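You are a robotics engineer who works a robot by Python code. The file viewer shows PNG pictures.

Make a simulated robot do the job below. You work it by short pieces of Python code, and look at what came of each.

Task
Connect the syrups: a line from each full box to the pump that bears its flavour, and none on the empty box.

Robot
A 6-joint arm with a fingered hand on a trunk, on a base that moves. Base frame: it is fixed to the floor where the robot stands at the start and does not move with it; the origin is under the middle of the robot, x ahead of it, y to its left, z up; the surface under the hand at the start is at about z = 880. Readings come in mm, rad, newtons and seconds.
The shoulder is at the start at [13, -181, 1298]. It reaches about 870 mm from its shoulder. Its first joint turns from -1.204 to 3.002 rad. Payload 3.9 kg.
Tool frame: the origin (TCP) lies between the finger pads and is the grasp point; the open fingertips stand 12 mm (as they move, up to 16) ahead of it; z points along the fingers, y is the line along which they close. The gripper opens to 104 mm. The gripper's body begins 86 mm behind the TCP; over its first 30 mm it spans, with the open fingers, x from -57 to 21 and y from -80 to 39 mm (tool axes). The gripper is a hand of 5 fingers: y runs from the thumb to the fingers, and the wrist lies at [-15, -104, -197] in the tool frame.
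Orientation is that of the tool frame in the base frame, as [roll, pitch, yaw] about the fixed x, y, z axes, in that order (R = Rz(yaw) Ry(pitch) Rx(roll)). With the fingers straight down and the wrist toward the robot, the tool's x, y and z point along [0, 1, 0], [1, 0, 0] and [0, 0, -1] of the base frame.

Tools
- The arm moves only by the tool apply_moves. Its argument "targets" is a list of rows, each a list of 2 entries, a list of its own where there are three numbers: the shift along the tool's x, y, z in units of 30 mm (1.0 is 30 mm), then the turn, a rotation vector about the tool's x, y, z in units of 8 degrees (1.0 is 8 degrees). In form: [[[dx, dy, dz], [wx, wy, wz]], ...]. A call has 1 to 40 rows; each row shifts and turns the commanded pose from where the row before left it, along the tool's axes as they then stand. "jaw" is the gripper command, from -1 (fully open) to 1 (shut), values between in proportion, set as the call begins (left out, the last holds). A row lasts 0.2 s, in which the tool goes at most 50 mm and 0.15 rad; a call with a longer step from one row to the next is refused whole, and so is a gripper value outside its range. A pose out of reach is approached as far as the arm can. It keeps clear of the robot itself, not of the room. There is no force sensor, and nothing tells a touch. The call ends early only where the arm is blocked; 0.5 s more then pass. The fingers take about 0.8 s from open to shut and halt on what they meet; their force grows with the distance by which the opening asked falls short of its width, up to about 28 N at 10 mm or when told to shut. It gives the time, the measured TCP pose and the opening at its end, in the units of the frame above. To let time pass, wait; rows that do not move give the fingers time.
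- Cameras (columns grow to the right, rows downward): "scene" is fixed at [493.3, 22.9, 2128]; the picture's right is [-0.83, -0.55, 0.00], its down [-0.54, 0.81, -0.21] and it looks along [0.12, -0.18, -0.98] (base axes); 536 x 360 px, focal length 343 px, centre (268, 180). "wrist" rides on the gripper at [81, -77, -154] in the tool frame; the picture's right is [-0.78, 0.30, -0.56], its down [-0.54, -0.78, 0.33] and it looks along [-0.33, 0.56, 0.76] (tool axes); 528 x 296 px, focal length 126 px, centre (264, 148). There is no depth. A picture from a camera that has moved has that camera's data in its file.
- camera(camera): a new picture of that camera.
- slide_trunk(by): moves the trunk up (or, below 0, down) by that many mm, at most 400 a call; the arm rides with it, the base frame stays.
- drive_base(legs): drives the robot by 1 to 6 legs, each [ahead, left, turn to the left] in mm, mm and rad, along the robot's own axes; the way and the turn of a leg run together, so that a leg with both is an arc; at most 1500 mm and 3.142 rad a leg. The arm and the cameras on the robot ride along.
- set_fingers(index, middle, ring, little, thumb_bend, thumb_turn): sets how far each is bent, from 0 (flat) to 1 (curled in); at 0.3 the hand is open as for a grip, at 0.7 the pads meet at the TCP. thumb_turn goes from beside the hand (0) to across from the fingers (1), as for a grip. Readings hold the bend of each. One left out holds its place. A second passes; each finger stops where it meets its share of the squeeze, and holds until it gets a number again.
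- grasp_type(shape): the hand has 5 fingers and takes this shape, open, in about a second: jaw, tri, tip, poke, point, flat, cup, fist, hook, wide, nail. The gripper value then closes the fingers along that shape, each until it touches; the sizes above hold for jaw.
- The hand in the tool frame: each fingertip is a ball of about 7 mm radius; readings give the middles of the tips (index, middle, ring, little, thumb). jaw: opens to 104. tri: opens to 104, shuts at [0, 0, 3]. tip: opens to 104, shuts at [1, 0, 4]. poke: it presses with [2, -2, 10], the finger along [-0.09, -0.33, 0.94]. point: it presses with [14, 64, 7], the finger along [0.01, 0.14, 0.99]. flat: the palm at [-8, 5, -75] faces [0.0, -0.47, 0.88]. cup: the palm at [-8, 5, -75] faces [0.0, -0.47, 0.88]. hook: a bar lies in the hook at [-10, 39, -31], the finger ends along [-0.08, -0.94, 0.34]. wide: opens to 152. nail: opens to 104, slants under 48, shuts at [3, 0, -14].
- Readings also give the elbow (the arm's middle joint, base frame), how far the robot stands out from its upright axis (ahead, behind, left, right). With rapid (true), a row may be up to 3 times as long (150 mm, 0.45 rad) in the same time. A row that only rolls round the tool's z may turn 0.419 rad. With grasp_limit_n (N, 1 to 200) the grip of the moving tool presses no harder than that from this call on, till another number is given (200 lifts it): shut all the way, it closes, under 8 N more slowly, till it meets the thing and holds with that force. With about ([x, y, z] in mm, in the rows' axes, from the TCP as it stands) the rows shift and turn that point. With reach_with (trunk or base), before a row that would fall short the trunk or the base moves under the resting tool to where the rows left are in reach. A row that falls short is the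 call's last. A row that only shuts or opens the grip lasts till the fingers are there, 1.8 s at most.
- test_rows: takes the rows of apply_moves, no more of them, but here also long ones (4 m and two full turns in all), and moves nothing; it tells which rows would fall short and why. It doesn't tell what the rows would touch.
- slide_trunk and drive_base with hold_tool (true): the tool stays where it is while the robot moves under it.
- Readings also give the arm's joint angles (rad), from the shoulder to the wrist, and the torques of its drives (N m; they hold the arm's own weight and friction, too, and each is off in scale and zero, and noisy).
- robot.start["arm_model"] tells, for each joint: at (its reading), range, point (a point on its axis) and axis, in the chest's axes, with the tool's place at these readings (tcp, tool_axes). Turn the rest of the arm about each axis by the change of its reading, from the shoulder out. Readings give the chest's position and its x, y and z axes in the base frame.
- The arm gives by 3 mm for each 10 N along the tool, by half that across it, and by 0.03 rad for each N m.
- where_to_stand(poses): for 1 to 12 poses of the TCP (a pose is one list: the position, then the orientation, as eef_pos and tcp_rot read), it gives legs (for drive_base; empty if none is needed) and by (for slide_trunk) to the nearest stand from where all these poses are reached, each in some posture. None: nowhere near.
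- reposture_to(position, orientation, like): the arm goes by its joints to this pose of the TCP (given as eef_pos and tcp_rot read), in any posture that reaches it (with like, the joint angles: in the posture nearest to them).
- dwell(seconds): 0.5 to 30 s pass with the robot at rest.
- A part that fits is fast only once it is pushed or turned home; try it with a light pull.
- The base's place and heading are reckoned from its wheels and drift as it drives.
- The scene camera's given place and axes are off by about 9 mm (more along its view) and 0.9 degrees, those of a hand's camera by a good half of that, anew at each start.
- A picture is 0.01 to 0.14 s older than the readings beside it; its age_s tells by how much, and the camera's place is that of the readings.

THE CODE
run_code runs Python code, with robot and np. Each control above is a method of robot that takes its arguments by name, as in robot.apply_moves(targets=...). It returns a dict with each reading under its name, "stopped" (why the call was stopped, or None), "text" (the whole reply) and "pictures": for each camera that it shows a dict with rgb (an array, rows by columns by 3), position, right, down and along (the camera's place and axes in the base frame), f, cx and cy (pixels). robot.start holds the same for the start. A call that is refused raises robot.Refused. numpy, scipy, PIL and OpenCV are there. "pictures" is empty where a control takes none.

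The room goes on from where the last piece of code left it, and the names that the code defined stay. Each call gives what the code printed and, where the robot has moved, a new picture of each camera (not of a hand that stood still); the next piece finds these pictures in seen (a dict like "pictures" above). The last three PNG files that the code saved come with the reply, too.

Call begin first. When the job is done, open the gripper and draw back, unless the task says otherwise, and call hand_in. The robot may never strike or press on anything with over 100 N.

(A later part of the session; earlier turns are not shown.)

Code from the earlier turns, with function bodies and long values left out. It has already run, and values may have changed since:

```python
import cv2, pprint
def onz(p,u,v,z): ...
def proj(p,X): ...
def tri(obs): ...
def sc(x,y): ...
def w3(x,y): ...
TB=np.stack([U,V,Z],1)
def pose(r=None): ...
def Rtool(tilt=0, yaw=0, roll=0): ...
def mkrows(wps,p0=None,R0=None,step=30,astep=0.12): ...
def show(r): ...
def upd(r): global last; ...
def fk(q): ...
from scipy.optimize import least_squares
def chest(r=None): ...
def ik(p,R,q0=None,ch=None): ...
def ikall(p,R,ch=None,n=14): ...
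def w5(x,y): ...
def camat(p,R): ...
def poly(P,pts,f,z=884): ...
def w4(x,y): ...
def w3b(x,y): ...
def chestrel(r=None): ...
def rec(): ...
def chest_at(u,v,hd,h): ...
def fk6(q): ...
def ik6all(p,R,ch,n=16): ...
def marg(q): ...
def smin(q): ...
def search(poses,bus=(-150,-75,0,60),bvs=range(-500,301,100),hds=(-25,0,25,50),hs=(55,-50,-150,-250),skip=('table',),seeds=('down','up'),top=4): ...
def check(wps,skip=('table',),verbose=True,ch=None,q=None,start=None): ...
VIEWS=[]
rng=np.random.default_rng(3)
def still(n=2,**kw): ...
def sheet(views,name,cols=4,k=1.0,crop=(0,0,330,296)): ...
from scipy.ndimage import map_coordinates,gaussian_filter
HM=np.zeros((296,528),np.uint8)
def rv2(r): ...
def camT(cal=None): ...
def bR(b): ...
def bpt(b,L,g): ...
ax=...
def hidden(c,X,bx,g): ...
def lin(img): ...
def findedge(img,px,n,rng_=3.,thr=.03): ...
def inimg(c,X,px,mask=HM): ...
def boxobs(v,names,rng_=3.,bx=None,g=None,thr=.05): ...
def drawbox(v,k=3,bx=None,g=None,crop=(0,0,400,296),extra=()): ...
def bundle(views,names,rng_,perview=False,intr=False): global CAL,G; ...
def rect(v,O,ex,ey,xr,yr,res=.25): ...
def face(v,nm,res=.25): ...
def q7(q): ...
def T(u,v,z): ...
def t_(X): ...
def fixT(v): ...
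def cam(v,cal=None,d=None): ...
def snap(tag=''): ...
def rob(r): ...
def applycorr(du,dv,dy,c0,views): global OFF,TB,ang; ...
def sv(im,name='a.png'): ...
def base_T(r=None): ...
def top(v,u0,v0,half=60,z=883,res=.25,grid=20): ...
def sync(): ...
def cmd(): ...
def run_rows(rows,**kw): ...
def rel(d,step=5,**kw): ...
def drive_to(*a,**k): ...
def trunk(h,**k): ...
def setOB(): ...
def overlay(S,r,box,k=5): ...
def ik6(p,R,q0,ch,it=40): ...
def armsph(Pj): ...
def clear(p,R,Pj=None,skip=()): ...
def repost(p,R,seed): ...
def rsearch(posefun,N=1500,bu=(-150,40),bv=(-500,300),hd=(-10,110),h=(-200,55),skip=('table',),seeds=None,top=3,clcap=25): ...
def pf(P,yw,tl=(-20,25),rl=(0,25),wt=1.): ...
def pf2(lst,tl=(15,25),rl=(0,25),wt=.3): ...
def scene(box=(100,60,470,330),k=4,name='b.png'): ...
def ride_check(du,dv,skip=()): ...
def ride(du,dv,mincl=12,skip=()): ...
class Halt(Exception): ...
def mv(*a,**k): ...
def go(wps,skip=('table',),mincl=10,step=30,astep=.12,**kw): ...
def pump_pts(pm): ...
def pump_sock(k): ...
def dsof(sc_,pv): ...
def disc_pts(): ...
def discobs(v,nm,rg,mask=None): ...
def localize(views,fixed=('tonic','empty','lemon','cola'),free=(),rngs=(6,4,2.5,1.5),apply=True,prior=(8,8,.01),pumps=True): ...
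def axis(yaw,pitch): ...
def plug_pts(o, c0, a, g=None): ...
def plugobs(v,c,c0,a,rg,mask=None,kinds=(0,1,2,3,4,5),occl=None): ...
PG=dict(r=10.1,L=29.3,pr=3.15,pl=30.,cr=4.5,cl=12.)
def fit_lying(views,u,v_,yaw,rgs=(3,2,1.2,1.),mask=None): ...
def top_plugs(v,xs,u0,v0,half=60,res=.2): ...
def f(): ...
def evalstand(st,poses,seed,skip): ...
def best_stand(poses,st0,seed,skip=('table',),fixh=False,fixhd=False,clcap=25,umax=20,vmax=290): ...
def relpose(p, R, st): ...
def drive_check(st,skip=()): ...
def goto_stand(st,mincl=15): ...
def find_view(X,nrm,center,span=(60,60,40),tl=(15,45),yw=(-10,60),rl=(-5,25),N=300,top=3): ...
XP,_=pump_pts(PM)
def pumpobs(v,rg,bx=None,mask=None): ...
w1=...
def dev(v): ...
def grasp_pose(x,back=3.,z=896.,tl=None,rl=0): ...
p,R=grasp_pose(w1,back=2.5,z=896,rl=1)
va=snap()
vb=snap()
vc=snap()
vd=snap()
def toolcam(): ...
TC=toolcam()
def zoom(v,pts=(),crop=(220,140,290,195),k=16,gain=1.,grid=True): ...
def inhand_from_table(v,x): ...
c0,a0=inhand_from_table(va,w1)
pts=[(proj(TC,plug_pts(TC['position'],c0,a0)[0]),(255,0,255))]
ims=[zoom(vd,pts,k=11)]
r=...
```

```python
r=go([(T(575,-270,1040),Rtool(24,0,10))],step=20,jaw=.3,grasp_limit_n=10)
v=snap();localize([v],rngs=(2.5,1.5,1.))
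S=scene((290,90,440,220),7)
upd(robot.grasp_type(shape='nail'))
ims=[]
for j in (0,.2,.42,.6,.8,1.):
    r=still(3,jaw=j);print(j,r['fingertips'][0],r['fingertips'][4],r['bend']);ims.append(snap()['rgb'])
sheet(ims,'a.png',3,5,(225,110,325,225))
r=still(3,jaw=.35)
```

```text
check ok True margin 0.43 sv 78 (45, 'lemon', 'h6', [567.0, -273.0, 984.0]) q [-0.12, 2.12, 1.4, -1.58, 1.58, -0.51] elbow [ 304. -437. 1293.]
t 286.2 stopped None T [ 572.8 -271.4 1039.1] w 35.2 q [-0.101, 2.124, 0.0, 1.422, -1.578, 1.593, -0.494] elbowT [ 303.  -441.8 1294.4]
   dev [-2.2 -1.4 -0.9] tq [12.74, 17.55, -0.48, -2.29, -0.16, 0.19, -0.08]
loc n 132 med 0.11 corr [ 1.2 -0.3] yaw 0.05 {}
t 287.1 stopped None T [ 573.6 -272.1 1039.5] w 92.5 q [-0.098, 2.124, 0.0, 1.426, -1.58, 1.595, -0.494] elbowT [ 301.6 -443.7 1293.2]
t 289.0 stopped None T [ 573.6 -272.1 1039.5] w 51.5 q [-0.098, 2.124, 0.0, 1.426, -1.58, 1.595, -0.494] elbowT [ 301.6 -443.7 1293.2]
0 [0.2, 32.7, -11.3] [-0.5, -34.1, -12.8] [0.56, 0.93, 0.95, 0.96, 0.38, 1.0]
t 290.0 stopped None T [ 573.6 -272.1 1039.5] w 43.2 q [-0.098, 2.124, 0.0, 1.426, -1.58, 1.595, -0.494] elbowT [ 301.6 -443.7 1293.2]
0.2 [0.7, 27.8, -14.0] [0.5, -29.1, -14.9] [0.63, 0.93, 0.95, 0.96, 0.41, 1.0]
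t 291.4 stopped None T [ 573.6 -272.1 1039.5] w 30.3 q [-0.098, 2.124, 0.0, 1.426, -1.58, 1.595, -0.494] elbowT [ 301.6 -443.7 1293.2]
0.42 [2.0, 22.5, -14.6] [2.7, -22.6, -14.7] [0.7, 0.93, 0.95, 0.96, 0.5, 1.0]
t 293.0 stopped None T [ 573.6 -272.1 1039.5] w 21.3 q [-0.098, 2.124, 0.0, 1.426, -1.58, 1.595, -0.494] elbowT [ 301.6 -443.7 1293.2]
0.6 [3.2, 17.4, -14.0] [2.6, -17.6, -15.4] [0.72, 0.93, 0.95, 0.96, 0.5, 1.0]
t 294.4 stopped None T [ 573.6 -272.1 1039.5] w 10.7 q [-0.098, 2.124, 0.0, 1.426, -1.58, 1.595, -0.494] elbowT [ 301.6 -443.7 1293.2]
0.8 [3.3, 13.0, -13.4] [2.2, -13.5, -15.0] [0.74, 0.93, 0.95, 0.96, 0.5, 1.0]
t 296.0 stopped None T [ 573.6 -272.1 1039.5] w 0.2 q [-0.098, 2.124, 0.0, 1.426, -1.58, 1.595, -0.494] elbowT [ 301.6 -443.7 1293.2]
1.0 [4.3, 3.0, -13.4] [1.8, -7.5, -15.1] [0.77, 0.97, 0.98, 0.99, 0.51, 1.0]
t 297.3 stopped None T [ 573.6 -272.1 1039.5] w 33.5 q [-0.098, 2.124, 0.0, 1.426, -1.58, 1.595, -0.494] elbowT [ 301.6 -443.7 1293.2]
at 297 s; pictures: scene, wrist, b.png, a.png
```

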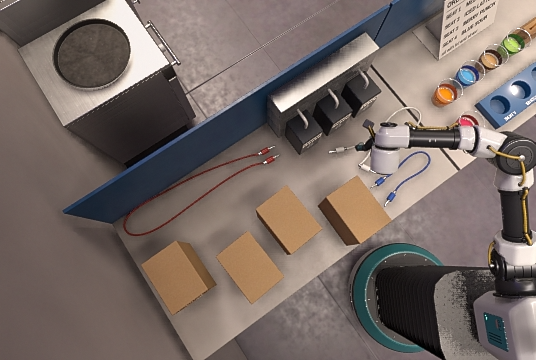

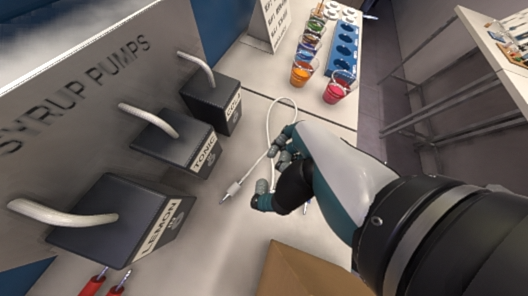

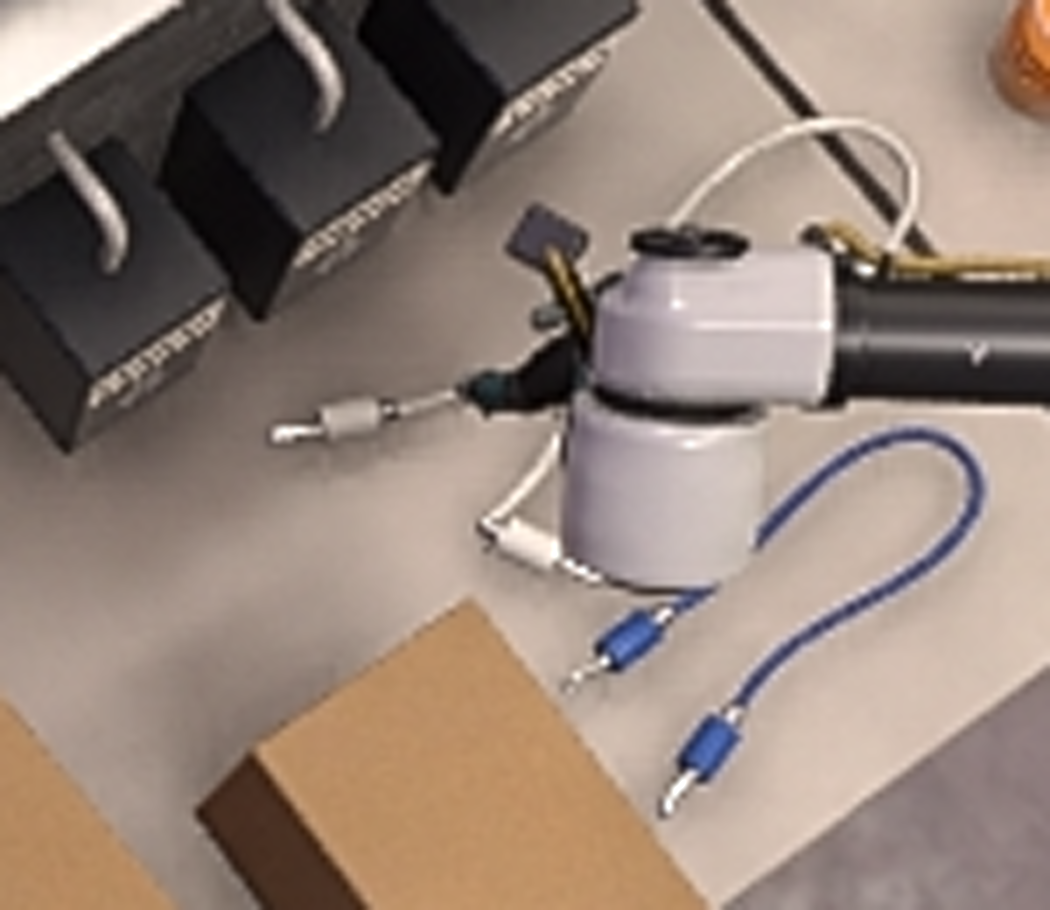

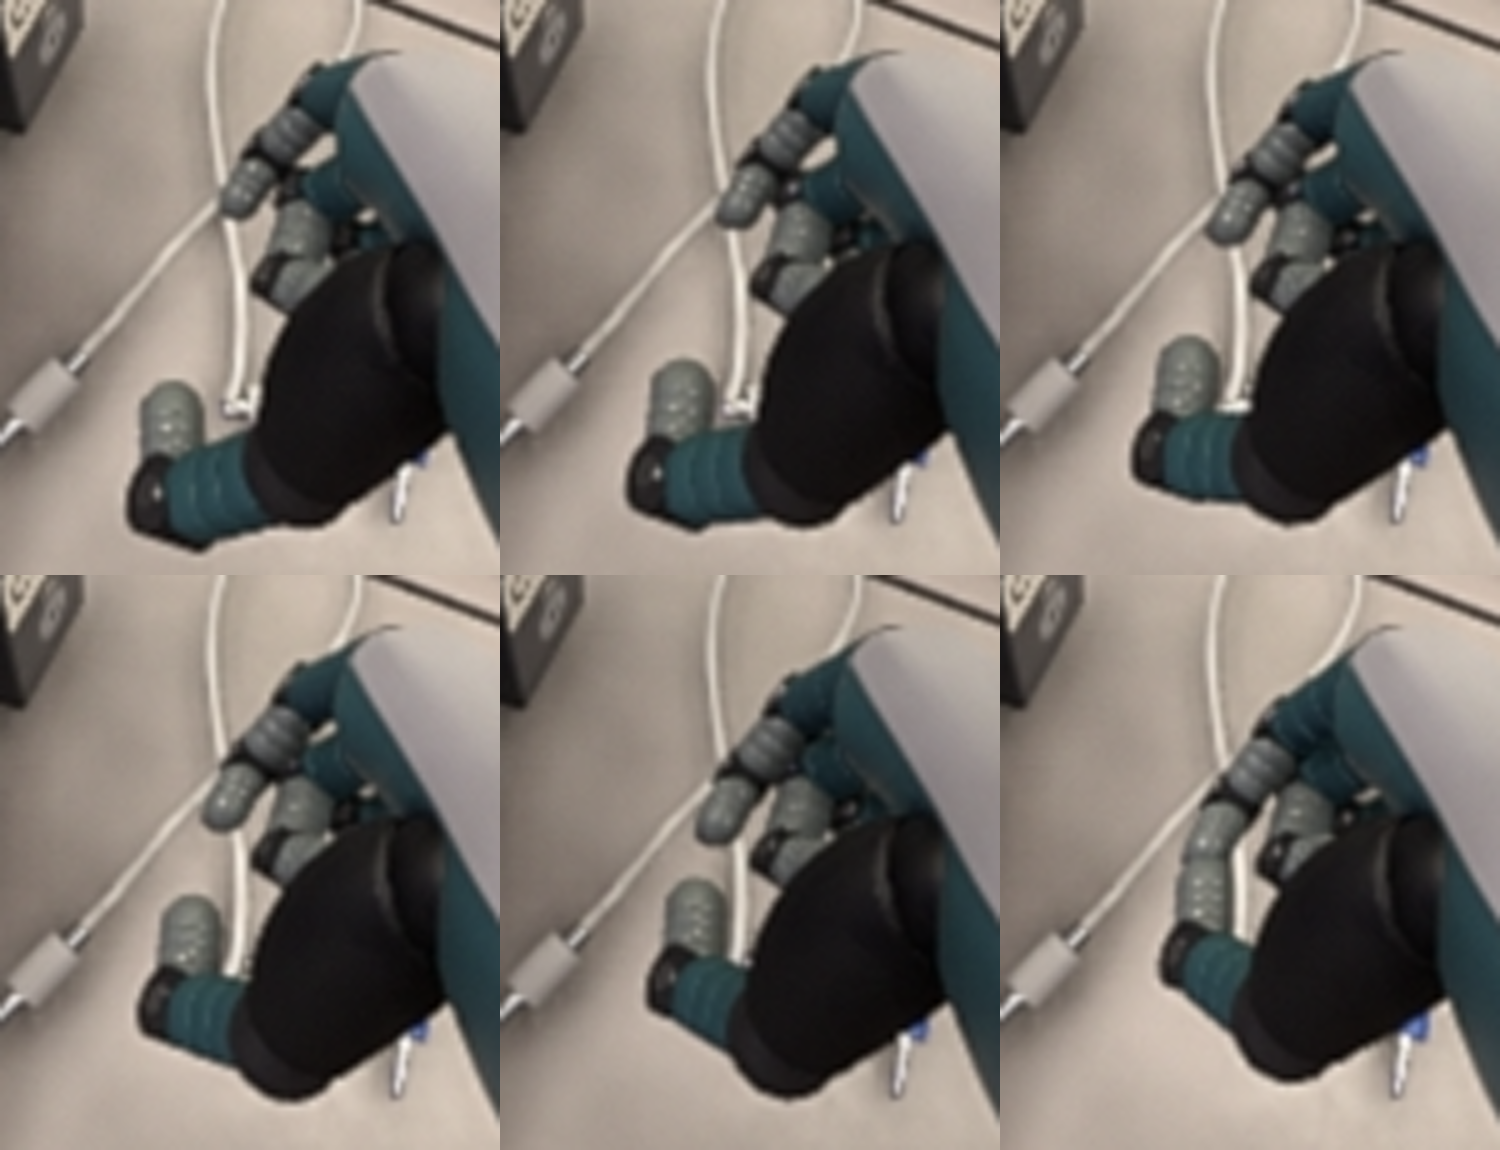

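```python
w2=fit_lying([v],622,-235,68)
upd(robot.grasp_type(shape='tri'));r=still(3,jaw=.36,grasp_limit_n=200)
def f():
    t,r=rng.uniform(5,9),rng.uniform(0,1)
    return [(grasp_pose(w2,0,894,t,r)),(grasp_pose(w2,0,960,t,r))],(t,r),0
for tl in (0,8,16):
    check([grasp_pose(w2,0,1000,tl),grasp_pose(w2,0,894,tl)],start=cmd())
sv(top_plugs(v,[w2],570,-290,130,.3))
```

```text
Traceback (most recent call last):
  File "code84", line 2, in <module>
    w2=fit_lying([v],622,-235,68)
  File "code72", line 13, in fit_lying
    x=least_squares(lambda x:rob(raw(x)/.4),x,method='lm').x
      ~~~~~~~~~~~~~^^^^^^^^^^^^^^^^^^^^^^^^^^^^^^^^^^^^^^^
  File "code72", line 13, in <lambda>
    x=least_squares(lambda x:rob(raw(x)/.4),x,method='lm').x
                                 ~~~^^^
  File "code72", line 12, in raw
    return np.concatenate(res)
           ~~~~~~~~~~~~~~^^^^^
ValueError: need at least one array to concatenate
at 297 s; pictures: none, as the robot has not moved
```

```python
print(v['pT'],v['d'])
sv(top(v,570,-290,130,890,.3))
```

```text
[ 574.5 -271.9 1039.7] [ 0.  -0.   0.2 -0.  -0.   0. ]
at 297 s; pictures: a.png
```

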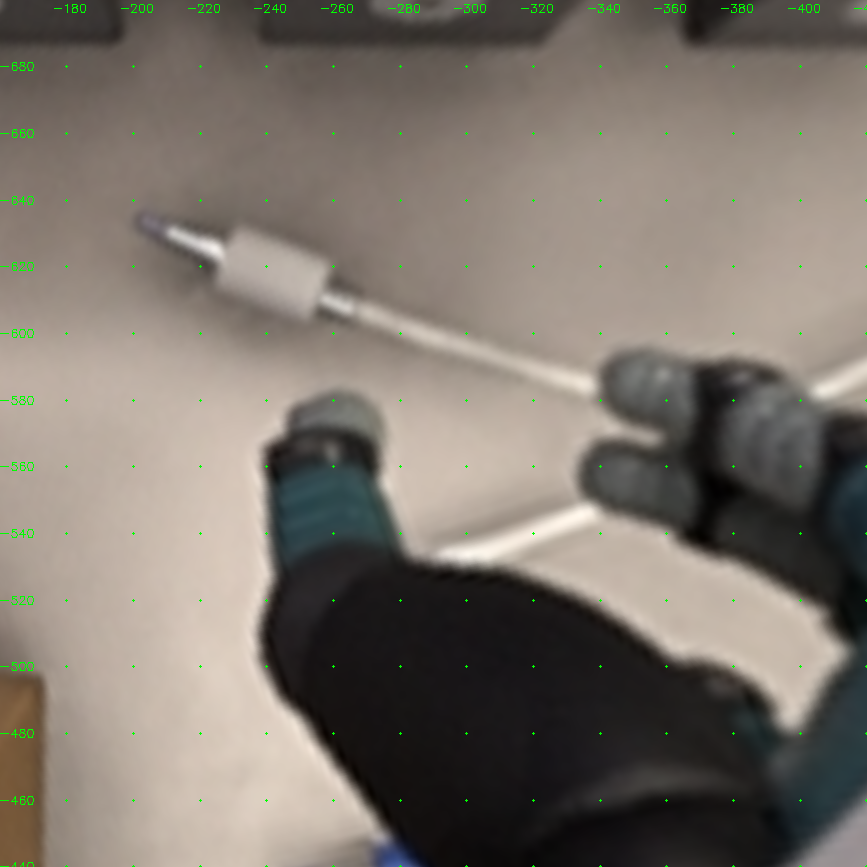

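```python
def fit_lying(views,u,v_,yaw,rgs=(2,1.5,1.2,1.),mask=None):
    x=np.array([u,v_,yaw],float);x0=x.copy()
    for rg in rgs:
        obs=[plugobs(v,cam(v),np.r_[x[:2],890.],axis(np.radians(x[2]),0),rg,mask,kinds=(0,3,4)) for v in views]
        def raw(x):
            res=[np.zeros(0)]
            for v,(i,e,n) in zip(views,obs):
                c=cam(v)
                if len(i): X,_,_=plug_pts(c['position'],np.r_[x[:2],890.],axis(np.radians(x[2]),0));res.append(((proj(c,X[i])-e)*n).sum(1))
            return np.concatenate(res)
        x=least_squares(lambda x:np.r_[rob(raw(x)/.4),(x-x0)/[2,2,2]],x).x
    print('plug',x,'n',len(raw(x)),'med %.2f'%np.median(np.abs(raw(x))));return x
w2=fit_lying([v],617.5,-242,68)
upd(robot.grasp_type(shape='tri'));r=still(3,jaw=.36,grasp_limit_n=200)
for tl in (0,8,16):
    check([grasp_pose(w2,0,1000,tl),grasp_pose(w2,0,894,tl)],start=cmd())
```

```text
plug [ 617.6 -241.3   67. ] n 23 med 0.20
t 298.2 stopped None T [ 573.6 -272.1 1039.5] w 92.8 q [-0.098, 2.124, 0.0, 1.426, -1.58, 1.595, -0.494] elbowT [ 301.6 -443.7 1293.2]
t 300.6 stopped None T [ 573.6 -272.1 1039.5] w 33.7 q [-0.098, 2.124, 0.0, 1.426, -1.58, 1.595, -0.494] elbowT [ 301.6 -443.7 1293.2]
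check ok True margin 0.45 sv 80 (-8, 'lemon', 'w1', [618.0, -241.0, 894.0]) q [-0.47, 2.07, 1.31, -1.68, 0.95, -1.61] elbow [ 336. -406. 1246.]
check ok True margin 0.45 sv 48 (15, 'lemon', 'w1', [618.0, -241.0, 894.0]) q [-0.3, 1.91, 1.39, -1.86, 0.97, -1.54] elbow [ 332. -453. 1219.]
check ok False margin 0.45 sv 0 (14, 'lemon', 'w1', [618.0, -241.0, 912.0]) q [0.16, 1.49, 1.48, -2.23, 1.22, -1.65] elbow [ 327. -490. 1168.]
at 301 s; pictures: scene, wrist
```

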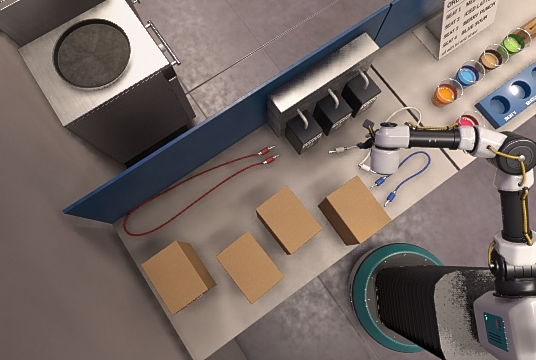

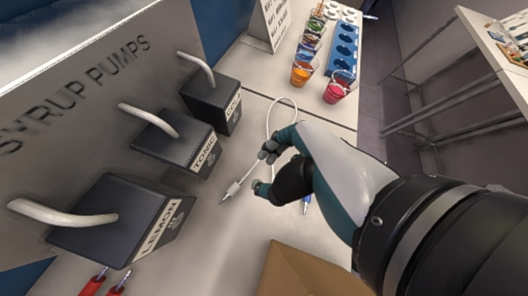

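```python
r=go([grasp_pose(w2,0,1000,8),grasp_pose(w2,0,935,8)],step=20)
v=snap();localize([v],rngs=(2.5,1.5,1.))
NOM=np.zeros_like(HM)
w2=fit_lying([v],*w2,mask=NOM)
r=go([grasp_pose(w2,0,900,8)],step=8);r=go([grasp_pose(w2,0,893,8)],step=3)
va=snap()
r=still(3,jaw=.72);print(r['fingertips'])
vb=snap()
r=rel([0,0,12],step=4);print(r['fingertips'])
c0,a0=inhand_from_table(va,w2);print(c0,a0.round(3).tolist())
pts=[(proj(TC,plug_pts(TC['position'],c0,a0)[0]),(255,0,255))]
ims=[zoom(x,pts,k=8,gain=1.3) for x in (va,vb,snap())]
for i in range(3):
    r=upd(robot.dwell(seconds=3));print(r['fingertips'][0],r['fingertips'][1],r['fingertips'][4]);ims.append(zoom(snap(),pts,k=8,gain=1.3))
sv(np.vstack([np.hstack(ims[:3]),np.hstack(ims[3:])]))
```

```text
check ok True margin 0.45 sv 48 (24, 'p2', 'h11', [618.0, -241.0, 984.0]) q [-0.15, 1.88, 1.41, -1.87, 1.08, -1.63] elbow [ 326. -468. 1221.]
t 304.2 stopped None T [ 616.2 -242.6  935.5] w 34.1 q [-0.113, 1.866, 0.0, 1.433, -1.892, 1.114, -1.62] elbowT [ 325.6 -471.3 1217.9]
   dev [-1.4 -1.2  0.5] tq [11.12, 20.27, -0.43, -1.76, -0.02, -0.3, -0.06]
loc n 70 med 0.08 corr [-0.3 -0.2] yaw -0.04 {}
plug [ 618.3 -241.1   67.4] n 21 med 0.14
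check ok True margin 0.66 sv 50 (16, 'lemon', 'w1', [618.0, -241.0, 900.0]) q [-0.28, 1.9, 1.39, -1.86, 0.98, -1.56] elbow [ 331. -456. 1220.]
t 305.6 stopped None T [ 615.9 -242.5  898.2] w 34.1 q [-0.236, 1.883, 0.0, 1.428, -1.894, 1.012, -1.553] elbowT [ 327.2 -463.2 1217. ]
   dev [-2.4 -1.4 -1.8] tq [13.13, 18.95, -0.54, -1.47, -0.22, -0.13, 0.05]
check ok True margin 0.66 sv 53 (15, 'lemon', 'w1', [618.0, -241.0, 893.0]) q [-0.3, 1.91, 1.39, -1.86, 0.96, -1.55] elbow [ 332. -453. 1219.]
t 306.4 stopped None T [ 617.9 -241.6  893.2] w 34.1 q [-0.271, 1.899, 0.0, 1.417, -1.881, 0.984, -1.539] elbowT [ 329.7 -459.5 1219.8]
   dev [-0.4 -0.5  0.2] tq [11.05, 18.38, -0.49, -1.6, 0.16, -0.24, 0.07]
t 308.4 stopped None T [ 617.7 -241.5  892.7] w 16.6 q [-0.272, 1.899, 0.0, 1.417, -1.88, 0.983, -1.539] elbowT [ 329.7 -459.5 1219.8]
[[7.2, 14.3, 3.9], [-8.4, 14.5, 3.6], [-23.6, -6.7, -63.1], [-35.9, -6.3, -69.1], [-0.6, -16.7, 2.1]]
t 309.4 stopped None T [ 615.4 -241.   904.7] w 17.0 q [-0.225, 1.887, 0.0, 1.424, -1.887, 1.021, -1.564] elbowT [ 327.2 -465.3 1216.2]
   dev [-2.9  0.1 -0.3] tq [11.86, 20.06, -0.42, -1.98, -0.01, -0.32, -0.01]
[[8.8, 14.2, 3.5], [-8.4, 14.5, 3.6], [-25.0, -5.8, -65.0], [-37.2, -3.9, -71.1], [-0.6, -16.7, 2.1]]
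[0.1 0.2 3.4] [0.99, 0.004, 0.142]
t 312.4 stopped None T [ 615.6 -241.   904.4] w 17.1 q [-0.225, 1.887, 0.0, 1.424, -1.885, 1.019, -1.564] elbowT [ 327.2 -465.3 1216.2]
[9.0, 12.5, 4.0] [-8.4, 14.5, 3.6] [-0.6, -16.7, 2.1]
t 315.4 stopped None T [ 615.6 -241.   904.4] w 17.1 q [-0.225, 1.887, 0.0, 1.424, -1.885, 1.019, -1.564] elbowT [ 327.2 -465.3 1216.2]
[9.0, 12.5, 4.0] [-8.4, 14.5, 3.6] [-0.6, -16.7, 2.1]
t 318.4 stopped None T [ 615.6 -241.   904.4] w 17.1 q [-0.225, 1.887, 0.0, 1.424, -1.885, 1.019, -1.564] elbowT [ 327.2 -465.3 1216.2]
[9.0, 12.5, 4.0] [-8.4, 14.5, 3.6] [-0.6, -16.7, 2.1]
at 318 s; pictures: scene, wrist, a.png
```

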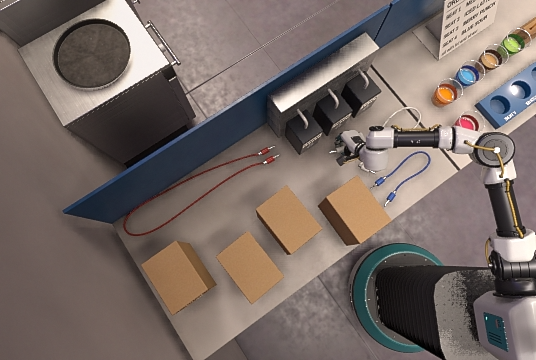

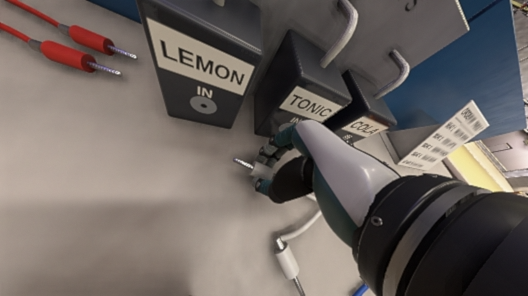

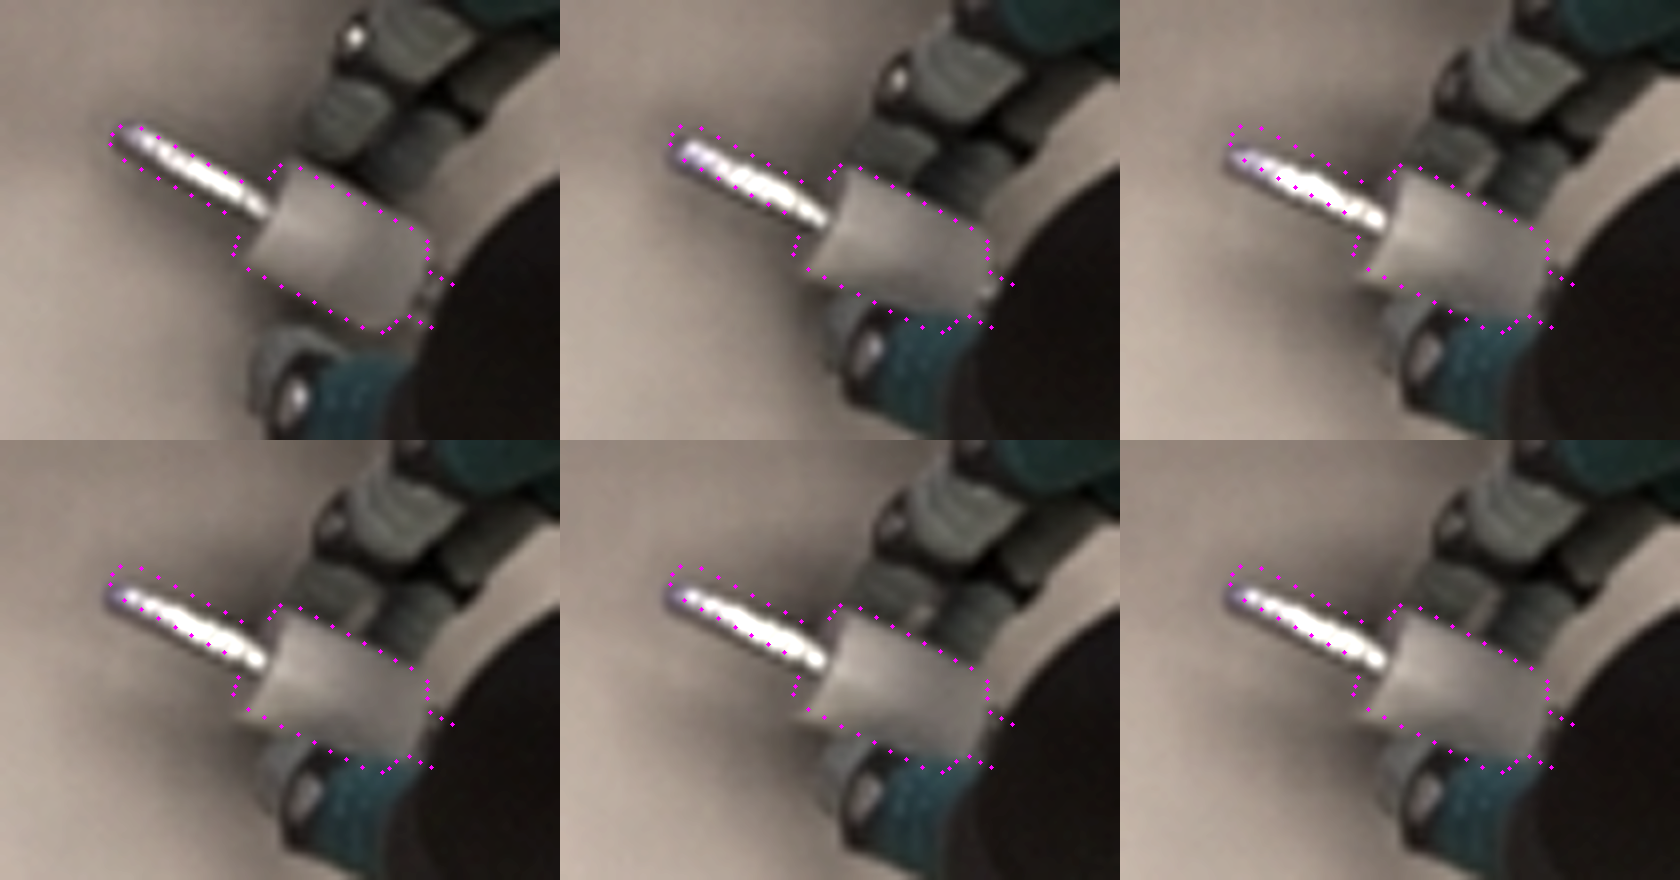

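```python
def zoomg(v,pts=(),crop=(226,146,282,192),k=15,gain=1.2):
    im=zoom(v,pts,crop,k,gain).copy()
    for a in range(crop[0]+(-crop[0])%5,crop[2],5):
        x=int((a-crop[0]+.5)*k);cv2.line(im,(x,0),(x,6),(0,255,0));cv2.putText(im,str(a),(x-13,18),0,.4,(0,255,0))
        for b in range(crop[1]+(-crop[1])%5,crop[3],5): cv2.circle(im,(x,int((b-crop[1]+.5)*k)),1,(0,255,0),-1)
    for b in range(crop[1]+(-crop[1])%5,crop[3],5): cv2.putText(im,str(b),(2,int((b-crop[1]+.5)*k)+4),0,.4,(0,255,0))
    return im
def pinline(v,c,a,cm=None):
    # centre line of the pin: symmetric point of the cross profile between its two dark rims
    cm=cm or TC;g=lin(v['rgb']).mean(2);out=[]
    for s0,s1 in ((18,28),(30,40)):
        S=np.linspace(s0,s1,12);P=proj(cm,c+S[:,None]*a);d=P[-1]-P[0];d/=np.linalg.norm(d);n=np.array([-d[1],d[0]])
        ss=np.arange(-5,5.01,.1);Q=P[:,None]+ss[None,:,None]*n
        pr=map_coordinates(g,[Q[...,1],Q[...,0]],order=3).mean(0);out.append((P.mean(0),n,ss,pr))
    return out
vl=VIEWS[-1]
sv(np.hstack([zoomg(vb),zoomg(vl)]))
import matplotlib;matplotlib.use('Agg');import matplotlib.pyplot as plt
fig,ax=plt.subplots(1,3,figsize=(14,3.5))
for A_,v in zip(ax,(va,vb,vl)):
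    for P,n,ss,pr in pinline(v,c0,a0): A_.plot(ss,pr)
    A_.grid()
fig.savefig('b.png');plt.close()
```

```text
Traceback (most recent call last):
  File "code88", line 19, in <module>
    import matplotlib;matplotlib.use('Agg');import matplotlib.pyplot as plt
    ^^^^^^^^^^^^^^^^^
ModuleNotFoundError: No module named 'matplotlib'
at 318 s; pictures: a.png
```

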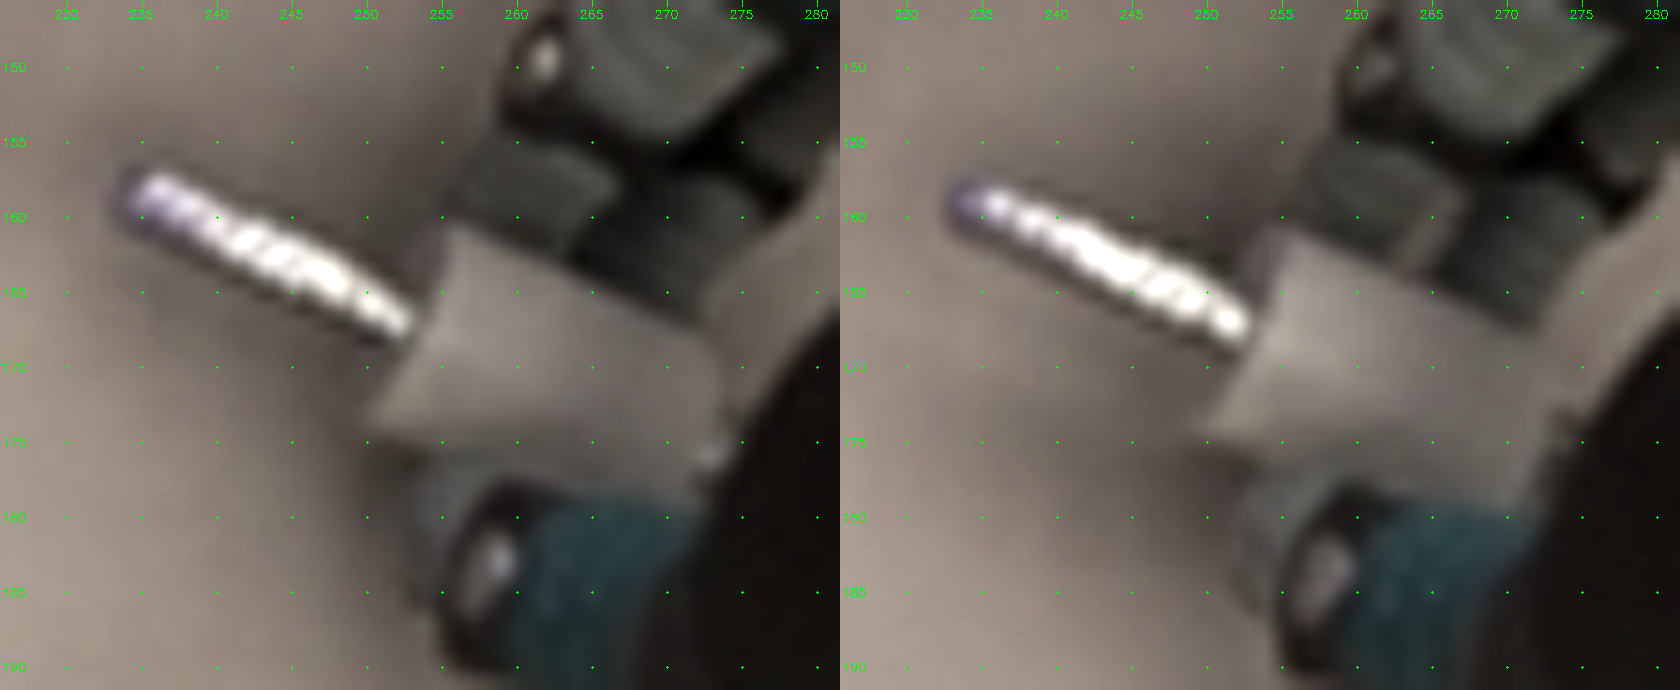

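```python
def keypts(o,c,a):
    w=o-c;w=w-(w@a)*a;d=np.linalg.norm(w);w/=d;b=np.cross(a,w);r=PG['r'];cs=r/d;sn=np.sqrt(1-cs*cs);h=PG['L']/2
    K=np.array([c+a*(h+PG['pl']-PG['pr']),c+a*h+r*(cs*w+sn*b),c+a*h+r*(cs*w-sn*b)]);return K
def sortk(px): return np.r_[px[:1],px[1:][np.argsort(px[1:,1])]]
def fit_table_picks(v,picks,x0):
    c=cam(v)
    f=lambda x:(sortk(proj(c,keypts(c['position'],np.r_[x[:2],890.],axis(np.radians(x[2]),0))))-picks).ravel()
    o=least_squares(f,x0);print('on table',o.x,'res',o.fun.round(1));return inhand_from_table(v,o.x)
def ang2(a): return np.arctan2(a[1],np.hypot(a[0],a[2])),np.arctan2(a[2],a[0])
def ax2(y,p): return np.array([np.cos(y)*np.cos(p),np.sin(y),np.cos(y)*np.sin(p)])
def fit_hand(picks,c0,a0,sc=(1,1,.5),sa=(3,1.2)):
    x0=np.r_[c0,np.degrees(ang2(a0))]
    def f(x): return np.r_[((sortk(proj(TC,keypts(TC['position'],x[:3],ax2(*np.radians(x[3:])))))-picks)/np.array([[.15],[.3],[.3]])).ravel(),(x-x0)/np.r_[sc,sa]]
    o=least_squares(f,x0);x=o.x;a=ax2(*np.radians(x[3:]));print('in hand',x,'from',x0,'res',o.fun[:6].round(1),'tip',x[:3]+a*44.65);return x[:3],a
cb,ab=fit_table_picks(vb,np.array([[234.8,158.7],[255.6,160.3],[250.2,174.3]]),w2)
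HC,HA=fit_hand(np.array([[234.3,159.4],[255.2,160.5],[249.9,174.4]]),cb,ab)
def ins_pose(S,Rs,gap,roll=12,dv=0,dz=0,dpitch=0):
    # tool pose with plug axis along the socket axis, tip 'gap' mm before the face
    R0=Rs@TB.T@Rtool(np.degrees(ang2(HA)[1]),0,roll);n=Rs[:,0]
    a=R0@HA;k=np.cross(a,n);R=rv2(k/np.linalg.norm(k)*np.arcsin(np.linalg.norm(k)))@R0 if np.linalg.norm(k)>1e-6 else R0
    R=rv2(-Rs[:,1]*np.radians(dpitch))@R
    tip=HC+HA*(PG['L']/2+PG['pl'])
    return T(*(S-n*gap+Rs[:,1]*dv+Rs[:,2]*dz-R@tip)),TB@R
S2,Rs2=pump_sock(2);print(S2)
for rl in (5,15,25):
    check([(T(612,-250,935),cmd()[1]),(T(590,-275,935),Rtool(8,35,rl/2)),ins_pose(S2,Rs2,50,rl),ins_pose(S2,Rs2,-29,rl)],start=cmd(),skip=('table','p2'))
```

```text
on table [ 617.4 -241.7   71. ] res [ 0.5  0.6 -0.1  0.2 -0.5 -0.7]
in hand [ 0.2 -0.7  2.5 -4.2  8.2] from [-0.7 -0.2  2.8 -3.3  8.2] res [ 1.7  1.2 -1.   0.1 -2.4 -2.2] tip [44.2 -4.   8.9]
[ 687.7 -282.1  924.1]
check ok True margin 0.09 sv 15 (5, 'p2', 'h3', [672.0, -283.0, 927.0]) q [-1.06, 2.29, 0.43, -0.86, 1.48, -1.14] elbow [ 356. -302. 1185.]
check ok True margin 0.22 sv 15 (5, 'p2', 'h3', [672.0, -283.0, 926.0]) q [-0.93, 2.2, 0.55, -0.83, 1.39, -1.14] elbow [ 355. -335. 1202.]
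check ok True margin 0.34 sv 15 (5, 'p2', 'h3', [672.0, -284.0, 926.0]) q [-0.82, 2.11, 0.63, -0.79, 1.32, -1.17] elbow [ 353. -370. 1207.]
at 318 s; pictures: none, as the robot has not moved
```

```python
RL=18
def tipT(v):
    c=cam(v);return c['p']+c['R']@(HC+HA*(PG['L']/2+PG['pl'])),c['R']@HA
def tip_raw(v): return v['pT']+v['RT']@(HC+HA*(PG['L']/2+PG['pl']))
def tip_read(): p,R=pose();return t_(p+R@(HC+HA*(PG['L']/2+PG['pl'])))
def tip_cmd(): p,R=cmd();return t_(p+R@(HC+HA*(PG['L']/2+PG['pl'])))
r=go([(T(612,-245,935),cmd()[1]),(T(600,-245,945),Rtool(8,35,5)),ins_pose(S2,Rs2,70,RL)],step=12,skip=('table','p2'))
AP=[]
for gap in (70,55,40):
    if gap<70: r=go([ins_pose(S2,Rs2,gap,RL)],step=8,skip=('table','p2'))
    v=snap();AP.append(v);localize([v],rngs=(2.5,1.5,1.),apply=False,prior=(1.5,1.5,.002))
    print('   vision',tipT(v)[0]-tip_cmd(),'camread',tip_raw(v)-tip_cmd(),'read',tip_read()-tip_cmd(),'axis',tipT(v)[1].round(3).tolist())
pts=[(proj(TC,keypts(TC['position'],HC,HA)),(255,0,255))]
sv(np.hstack([drawbox(v,3,crop=(100,40,330,296),extra=[XP]) for v in (AP[0],AP[2])]))
sv(np.hstack([zoomg(AP[0],pts),zoomg(AP[2],pts)]),'b.png')
```

```text
check ok True margin 0.45 sv 32 (23, 'lemon', 'w1', [605.0, -245.0, 941.0]) q [-0.3, 1.95, 1.24, -1.39, 1.46, -0.7] elbow [ 331. -446. 1231.]
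t 321.9 stopped None T [ 570.5 -282.7  926.1] w 17.7 q [-0.281, 1.953, 0.0, 1.258, -1.4, 1.473, -0.679] elbowT [ 329.7 -447.  1231.5]
   dev [-2.1  0.3 -0.1] tq [11.71, 19.65, -0.41, -2.23, 0.29, 0.22, -0.07]
loc n 120 med 0.08 corr [-0.4 -1.1] yaw 0.07 {}
   vision [ 0.  -0.5 -0.5] camread [ 0.5  0.8 -0.7] read [-2.1  0.2 -0.3] axis [1.0, -0.005, 0.0]
check ok True margin 0.57 sv 76 (52, 'pipes', 'h8', [588.0, -283.0, 926.0]) q [-0.37, 1.99, 1.16, -1.32, 1.42, -0.76] elbow [ 334. -432. 1236.]
t 322.9 stopped None T [ 586.  -283.3  925.1] w 15.8 q [-0.344, 1.984, 0.0, 1.19, -1.342, 1.433, -0.731] elbowT [ 331.8 -439.4 1238. ]
   dev [-1.5 -0.2 -1.1] tq [13.6, 18.37, -0.45, -2.12, 0.18, 0.11, 0.06]
loc n 112 med 0.09 corr [ 0.3 -0.4] yaw 0.02 {}
   vision [-0.5 -0.8 -1.2] camread [-0.9 -0.3 -1.7] read [-1.5 -0.2 -1.1] axis [1.0, -0.003, 0.002]
check ok True margin 0.53 sv 79 (41, 'pipes', 'h8', [603.0, -283.0, 926.0]) q [-0.46, 2.03, 1.08, -1.24, 1.39, -0.82] elbow [ 337. -416. 1238.]
t 323.8 stopped None T [ 601.  -282.8  924.1] w 17.3 q [-0.422, 2.023, 0.0, 1.11, -1.269, 1.398, -0.791] elbowT [ 333.1 -423.3 1237.6]
   dev [-1.5  0.3 -2.1] tq [13.75, 19.04, -0.52, -2.85, 0.41, 0.1, -0.07]
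loc n 90 med 0.10 corr [0.2 0.1] yaw 0.08 {}
   vision [-0.7 -0.7 -1.7] camread [-1.  -0.9 -0.9] read [-1.5  0.2 -2.1] axis [1.0, -0.003, 0.002]
at 324 s; pictures: scene, wrist, a.png, b.png
```

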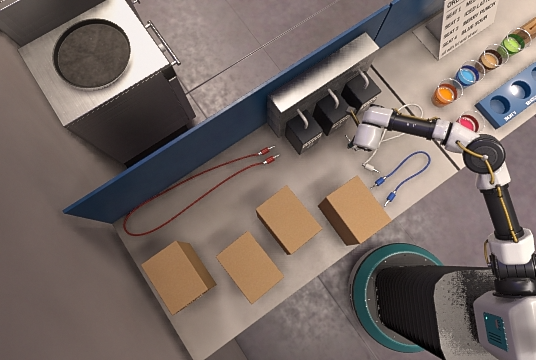

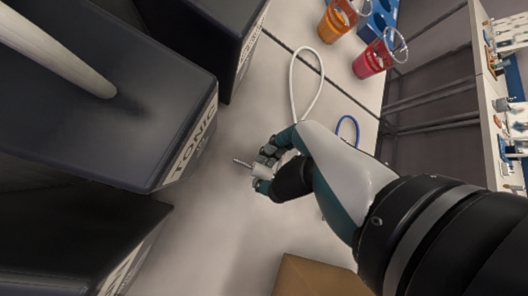

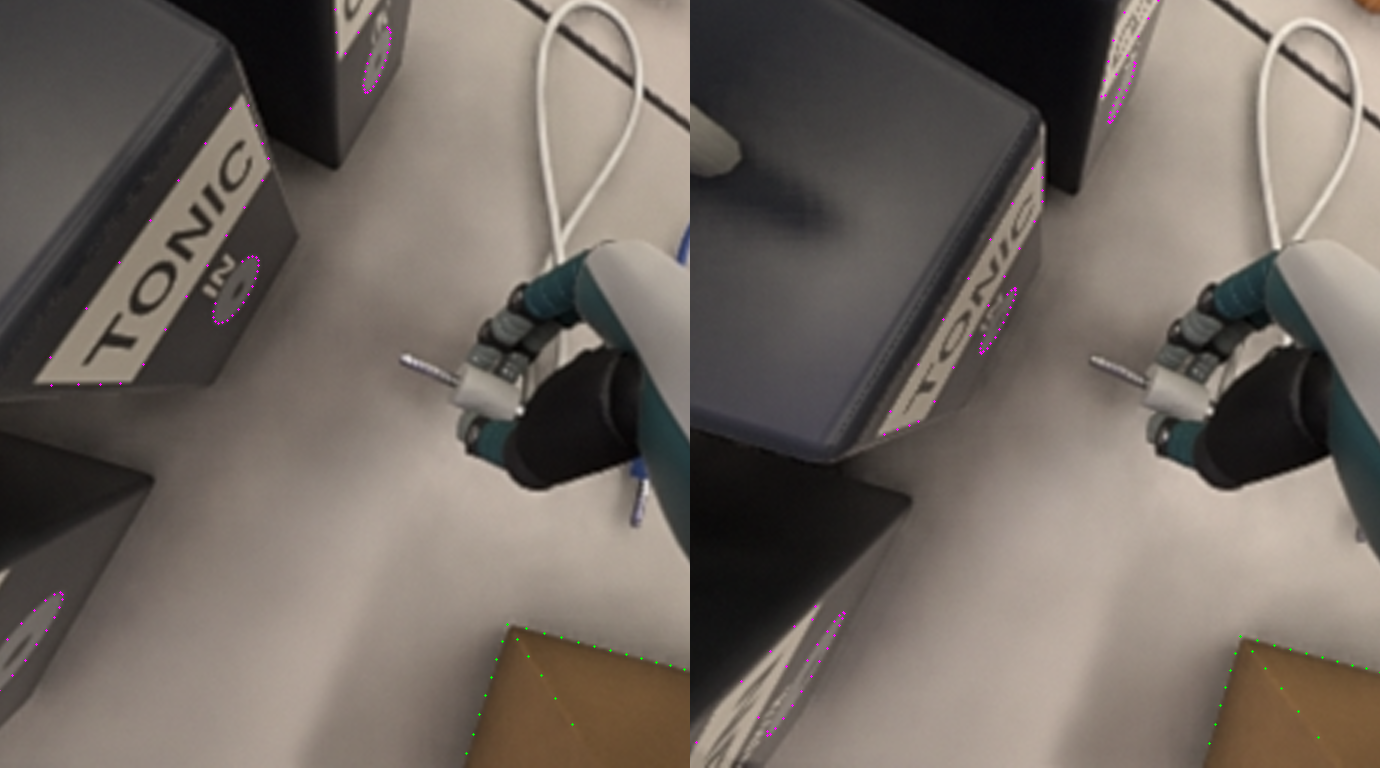

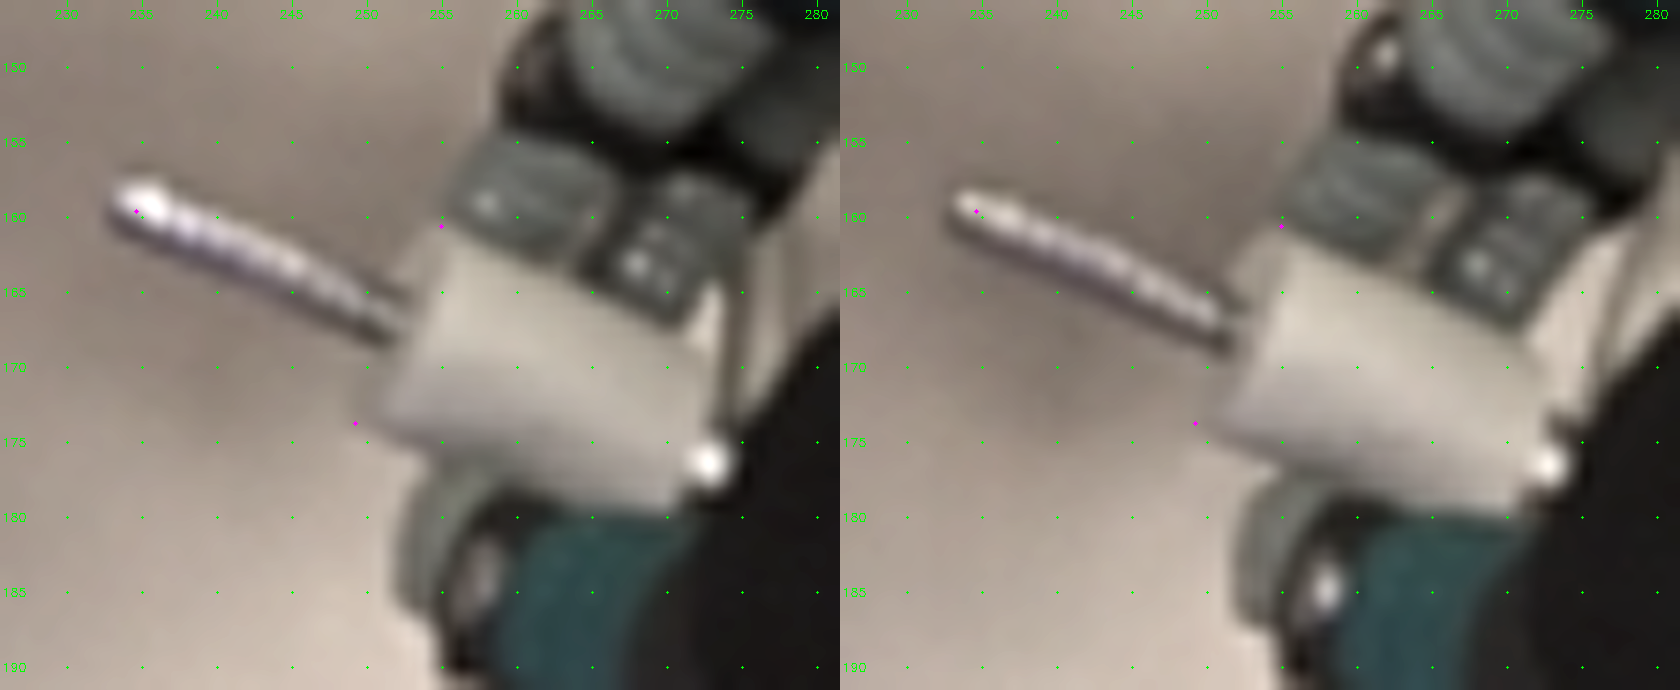

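```python
DV,DZ=.7,1.4
def stepin(S,Rs,gap,skip,step=4):
    r=go([ins_pose(S,Rs,gap,RL,DV,DZ)],step=step,skip=skip,mincl=-6)
    v=snap();print('   gap',gap,'camread',tip_raw(v)-tip_cmd(),'read',tip_read()-tip_cmd(),[r['fingertips'][i] for i in (0,1,4)]);return v
ims=[]
for gap in (15,4,-2,-8):
    v=stepin(S2,Rs2,gap,('table','p2'),4 if gap>10 else 2);ims.append(zoomg(v,pts,k=12,gain=1.6))
sv(np.vstack([np.hstack(ims[:2]),np.hstack(ims[2:])]))
```

```text
check ok True margin 0.48 sv 78 (27, 'pipes', 'h8', [628.0, -283.0, 928.0]) q [-0.59, 2.09, 0.93, -1.11, 1.35, -0.93] elbow [ 343. -391. 1235.]
t 325.8 stopped None T [ 627.3 -281.7  927. ] w 15.6 q [-0.56, 2.084, 0.0, 0.96, -1.133, 1.361, -0.899] elbowT [ 340.5 -398.1 1239. ]
   dev [-0.2  0.8 -0.6] tq [15.44, 16.27, -0.47, -3.03, 0.2, 0.02, 0.06]
   gap 15 camread [ 0.3 -0.4 -1.4] read [-0.2  0.8 -0.6] [[8.4, 13.9, 4.2], [-8.5, 15.2, 3.7], [-0.5, -17.9, 2.9]]
check ok True margin 0.46 sv 76 (23, 'pipes', 'h8', [639.0, -283.0, 928.0]) q [-0.66, 2.11, 0.85, -1.04, 1.35, -0.98] elbow [ 346. -380. 1231.]
t 327.4 stopped None T [ 638.4 -281.5  927.6] w 15.6 q [-0.621, 2.107, 0.0, 0.888, -1.073, 1.351, -0.949] elbowT [ 342.7 -386.3 1234.2]
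   dev [-0.2  1.1 -0. ] tq [14.77, 16.69, -0.53, -3.64, 0.36, -0.06, -0.05]
   gap 4 camread [ 0.6 -0.3 -1.8] read [-0.2  1.   0.1] [[8.4, 13.9, 4.2], [-8.5, 15.2, 3.7], [-0.5, -17.9, 2.9]]
check ok True margin 0.44 sv 74 (22, 'pipes', 'h8', [645.0, -283.0, 928.0]) q [-0.69, 2.12, 0.81, -1.01, 1.35, -1.01] elbow [ 348. -374. 1228.]
t 328.7 stopped None T [ 643.6 -282.8  926.7] w 15.6 q [-0.656, 2.115, 0.0, 0.848, -1.04, 1.349, -0.977] elbowT [ 348.7 -381.6 1231.1]
   dev [-0.9 -0.1 -0.9] tq [15.11, 16.2, -0.42, -3.87, 0.35, -0.05, -0.04]
   gap -2 camread [-0.2 -1.2 -1.8] read [-0.9 -0.1 -0.9] [[8.4, 13.9, 4.2], [-8.5, 15.2, 3.7], [-0.5, -17.9, 2.9]]
check ok True margin 0.42 sv 71 (22, 'pipes', 'h8', [651.0, -283.0, 928.0]) q [-0.73, 2.13, 0.77, -0.97, 1.35, -1.04] elbow [ 349. -368. 1224.]
t 329.6 stopped None T [ 649.1 -282.4  925.3] w 15.7 q [-0.696, 2.128, 0.0, 0.805, -1.002, 1.347, -1.007] elbowT [ 346.6 -373.4 1229.4]
   dev [-1.4  0.2 -2.3] tq [15.49, 15.6, -0.51, -3.9, 0.37, -0.03, -0.04]
   gap -8 camread [ 0.8 -1.1 -2.2] read [-1.4  0.2 -2.3] [[8.4, 13.9, 4.2], [-8.5, 15.2, 3.7], [-0.5, -17.9, 2.9]]
at 330 s; pictures: scene, wrist, a.png
```

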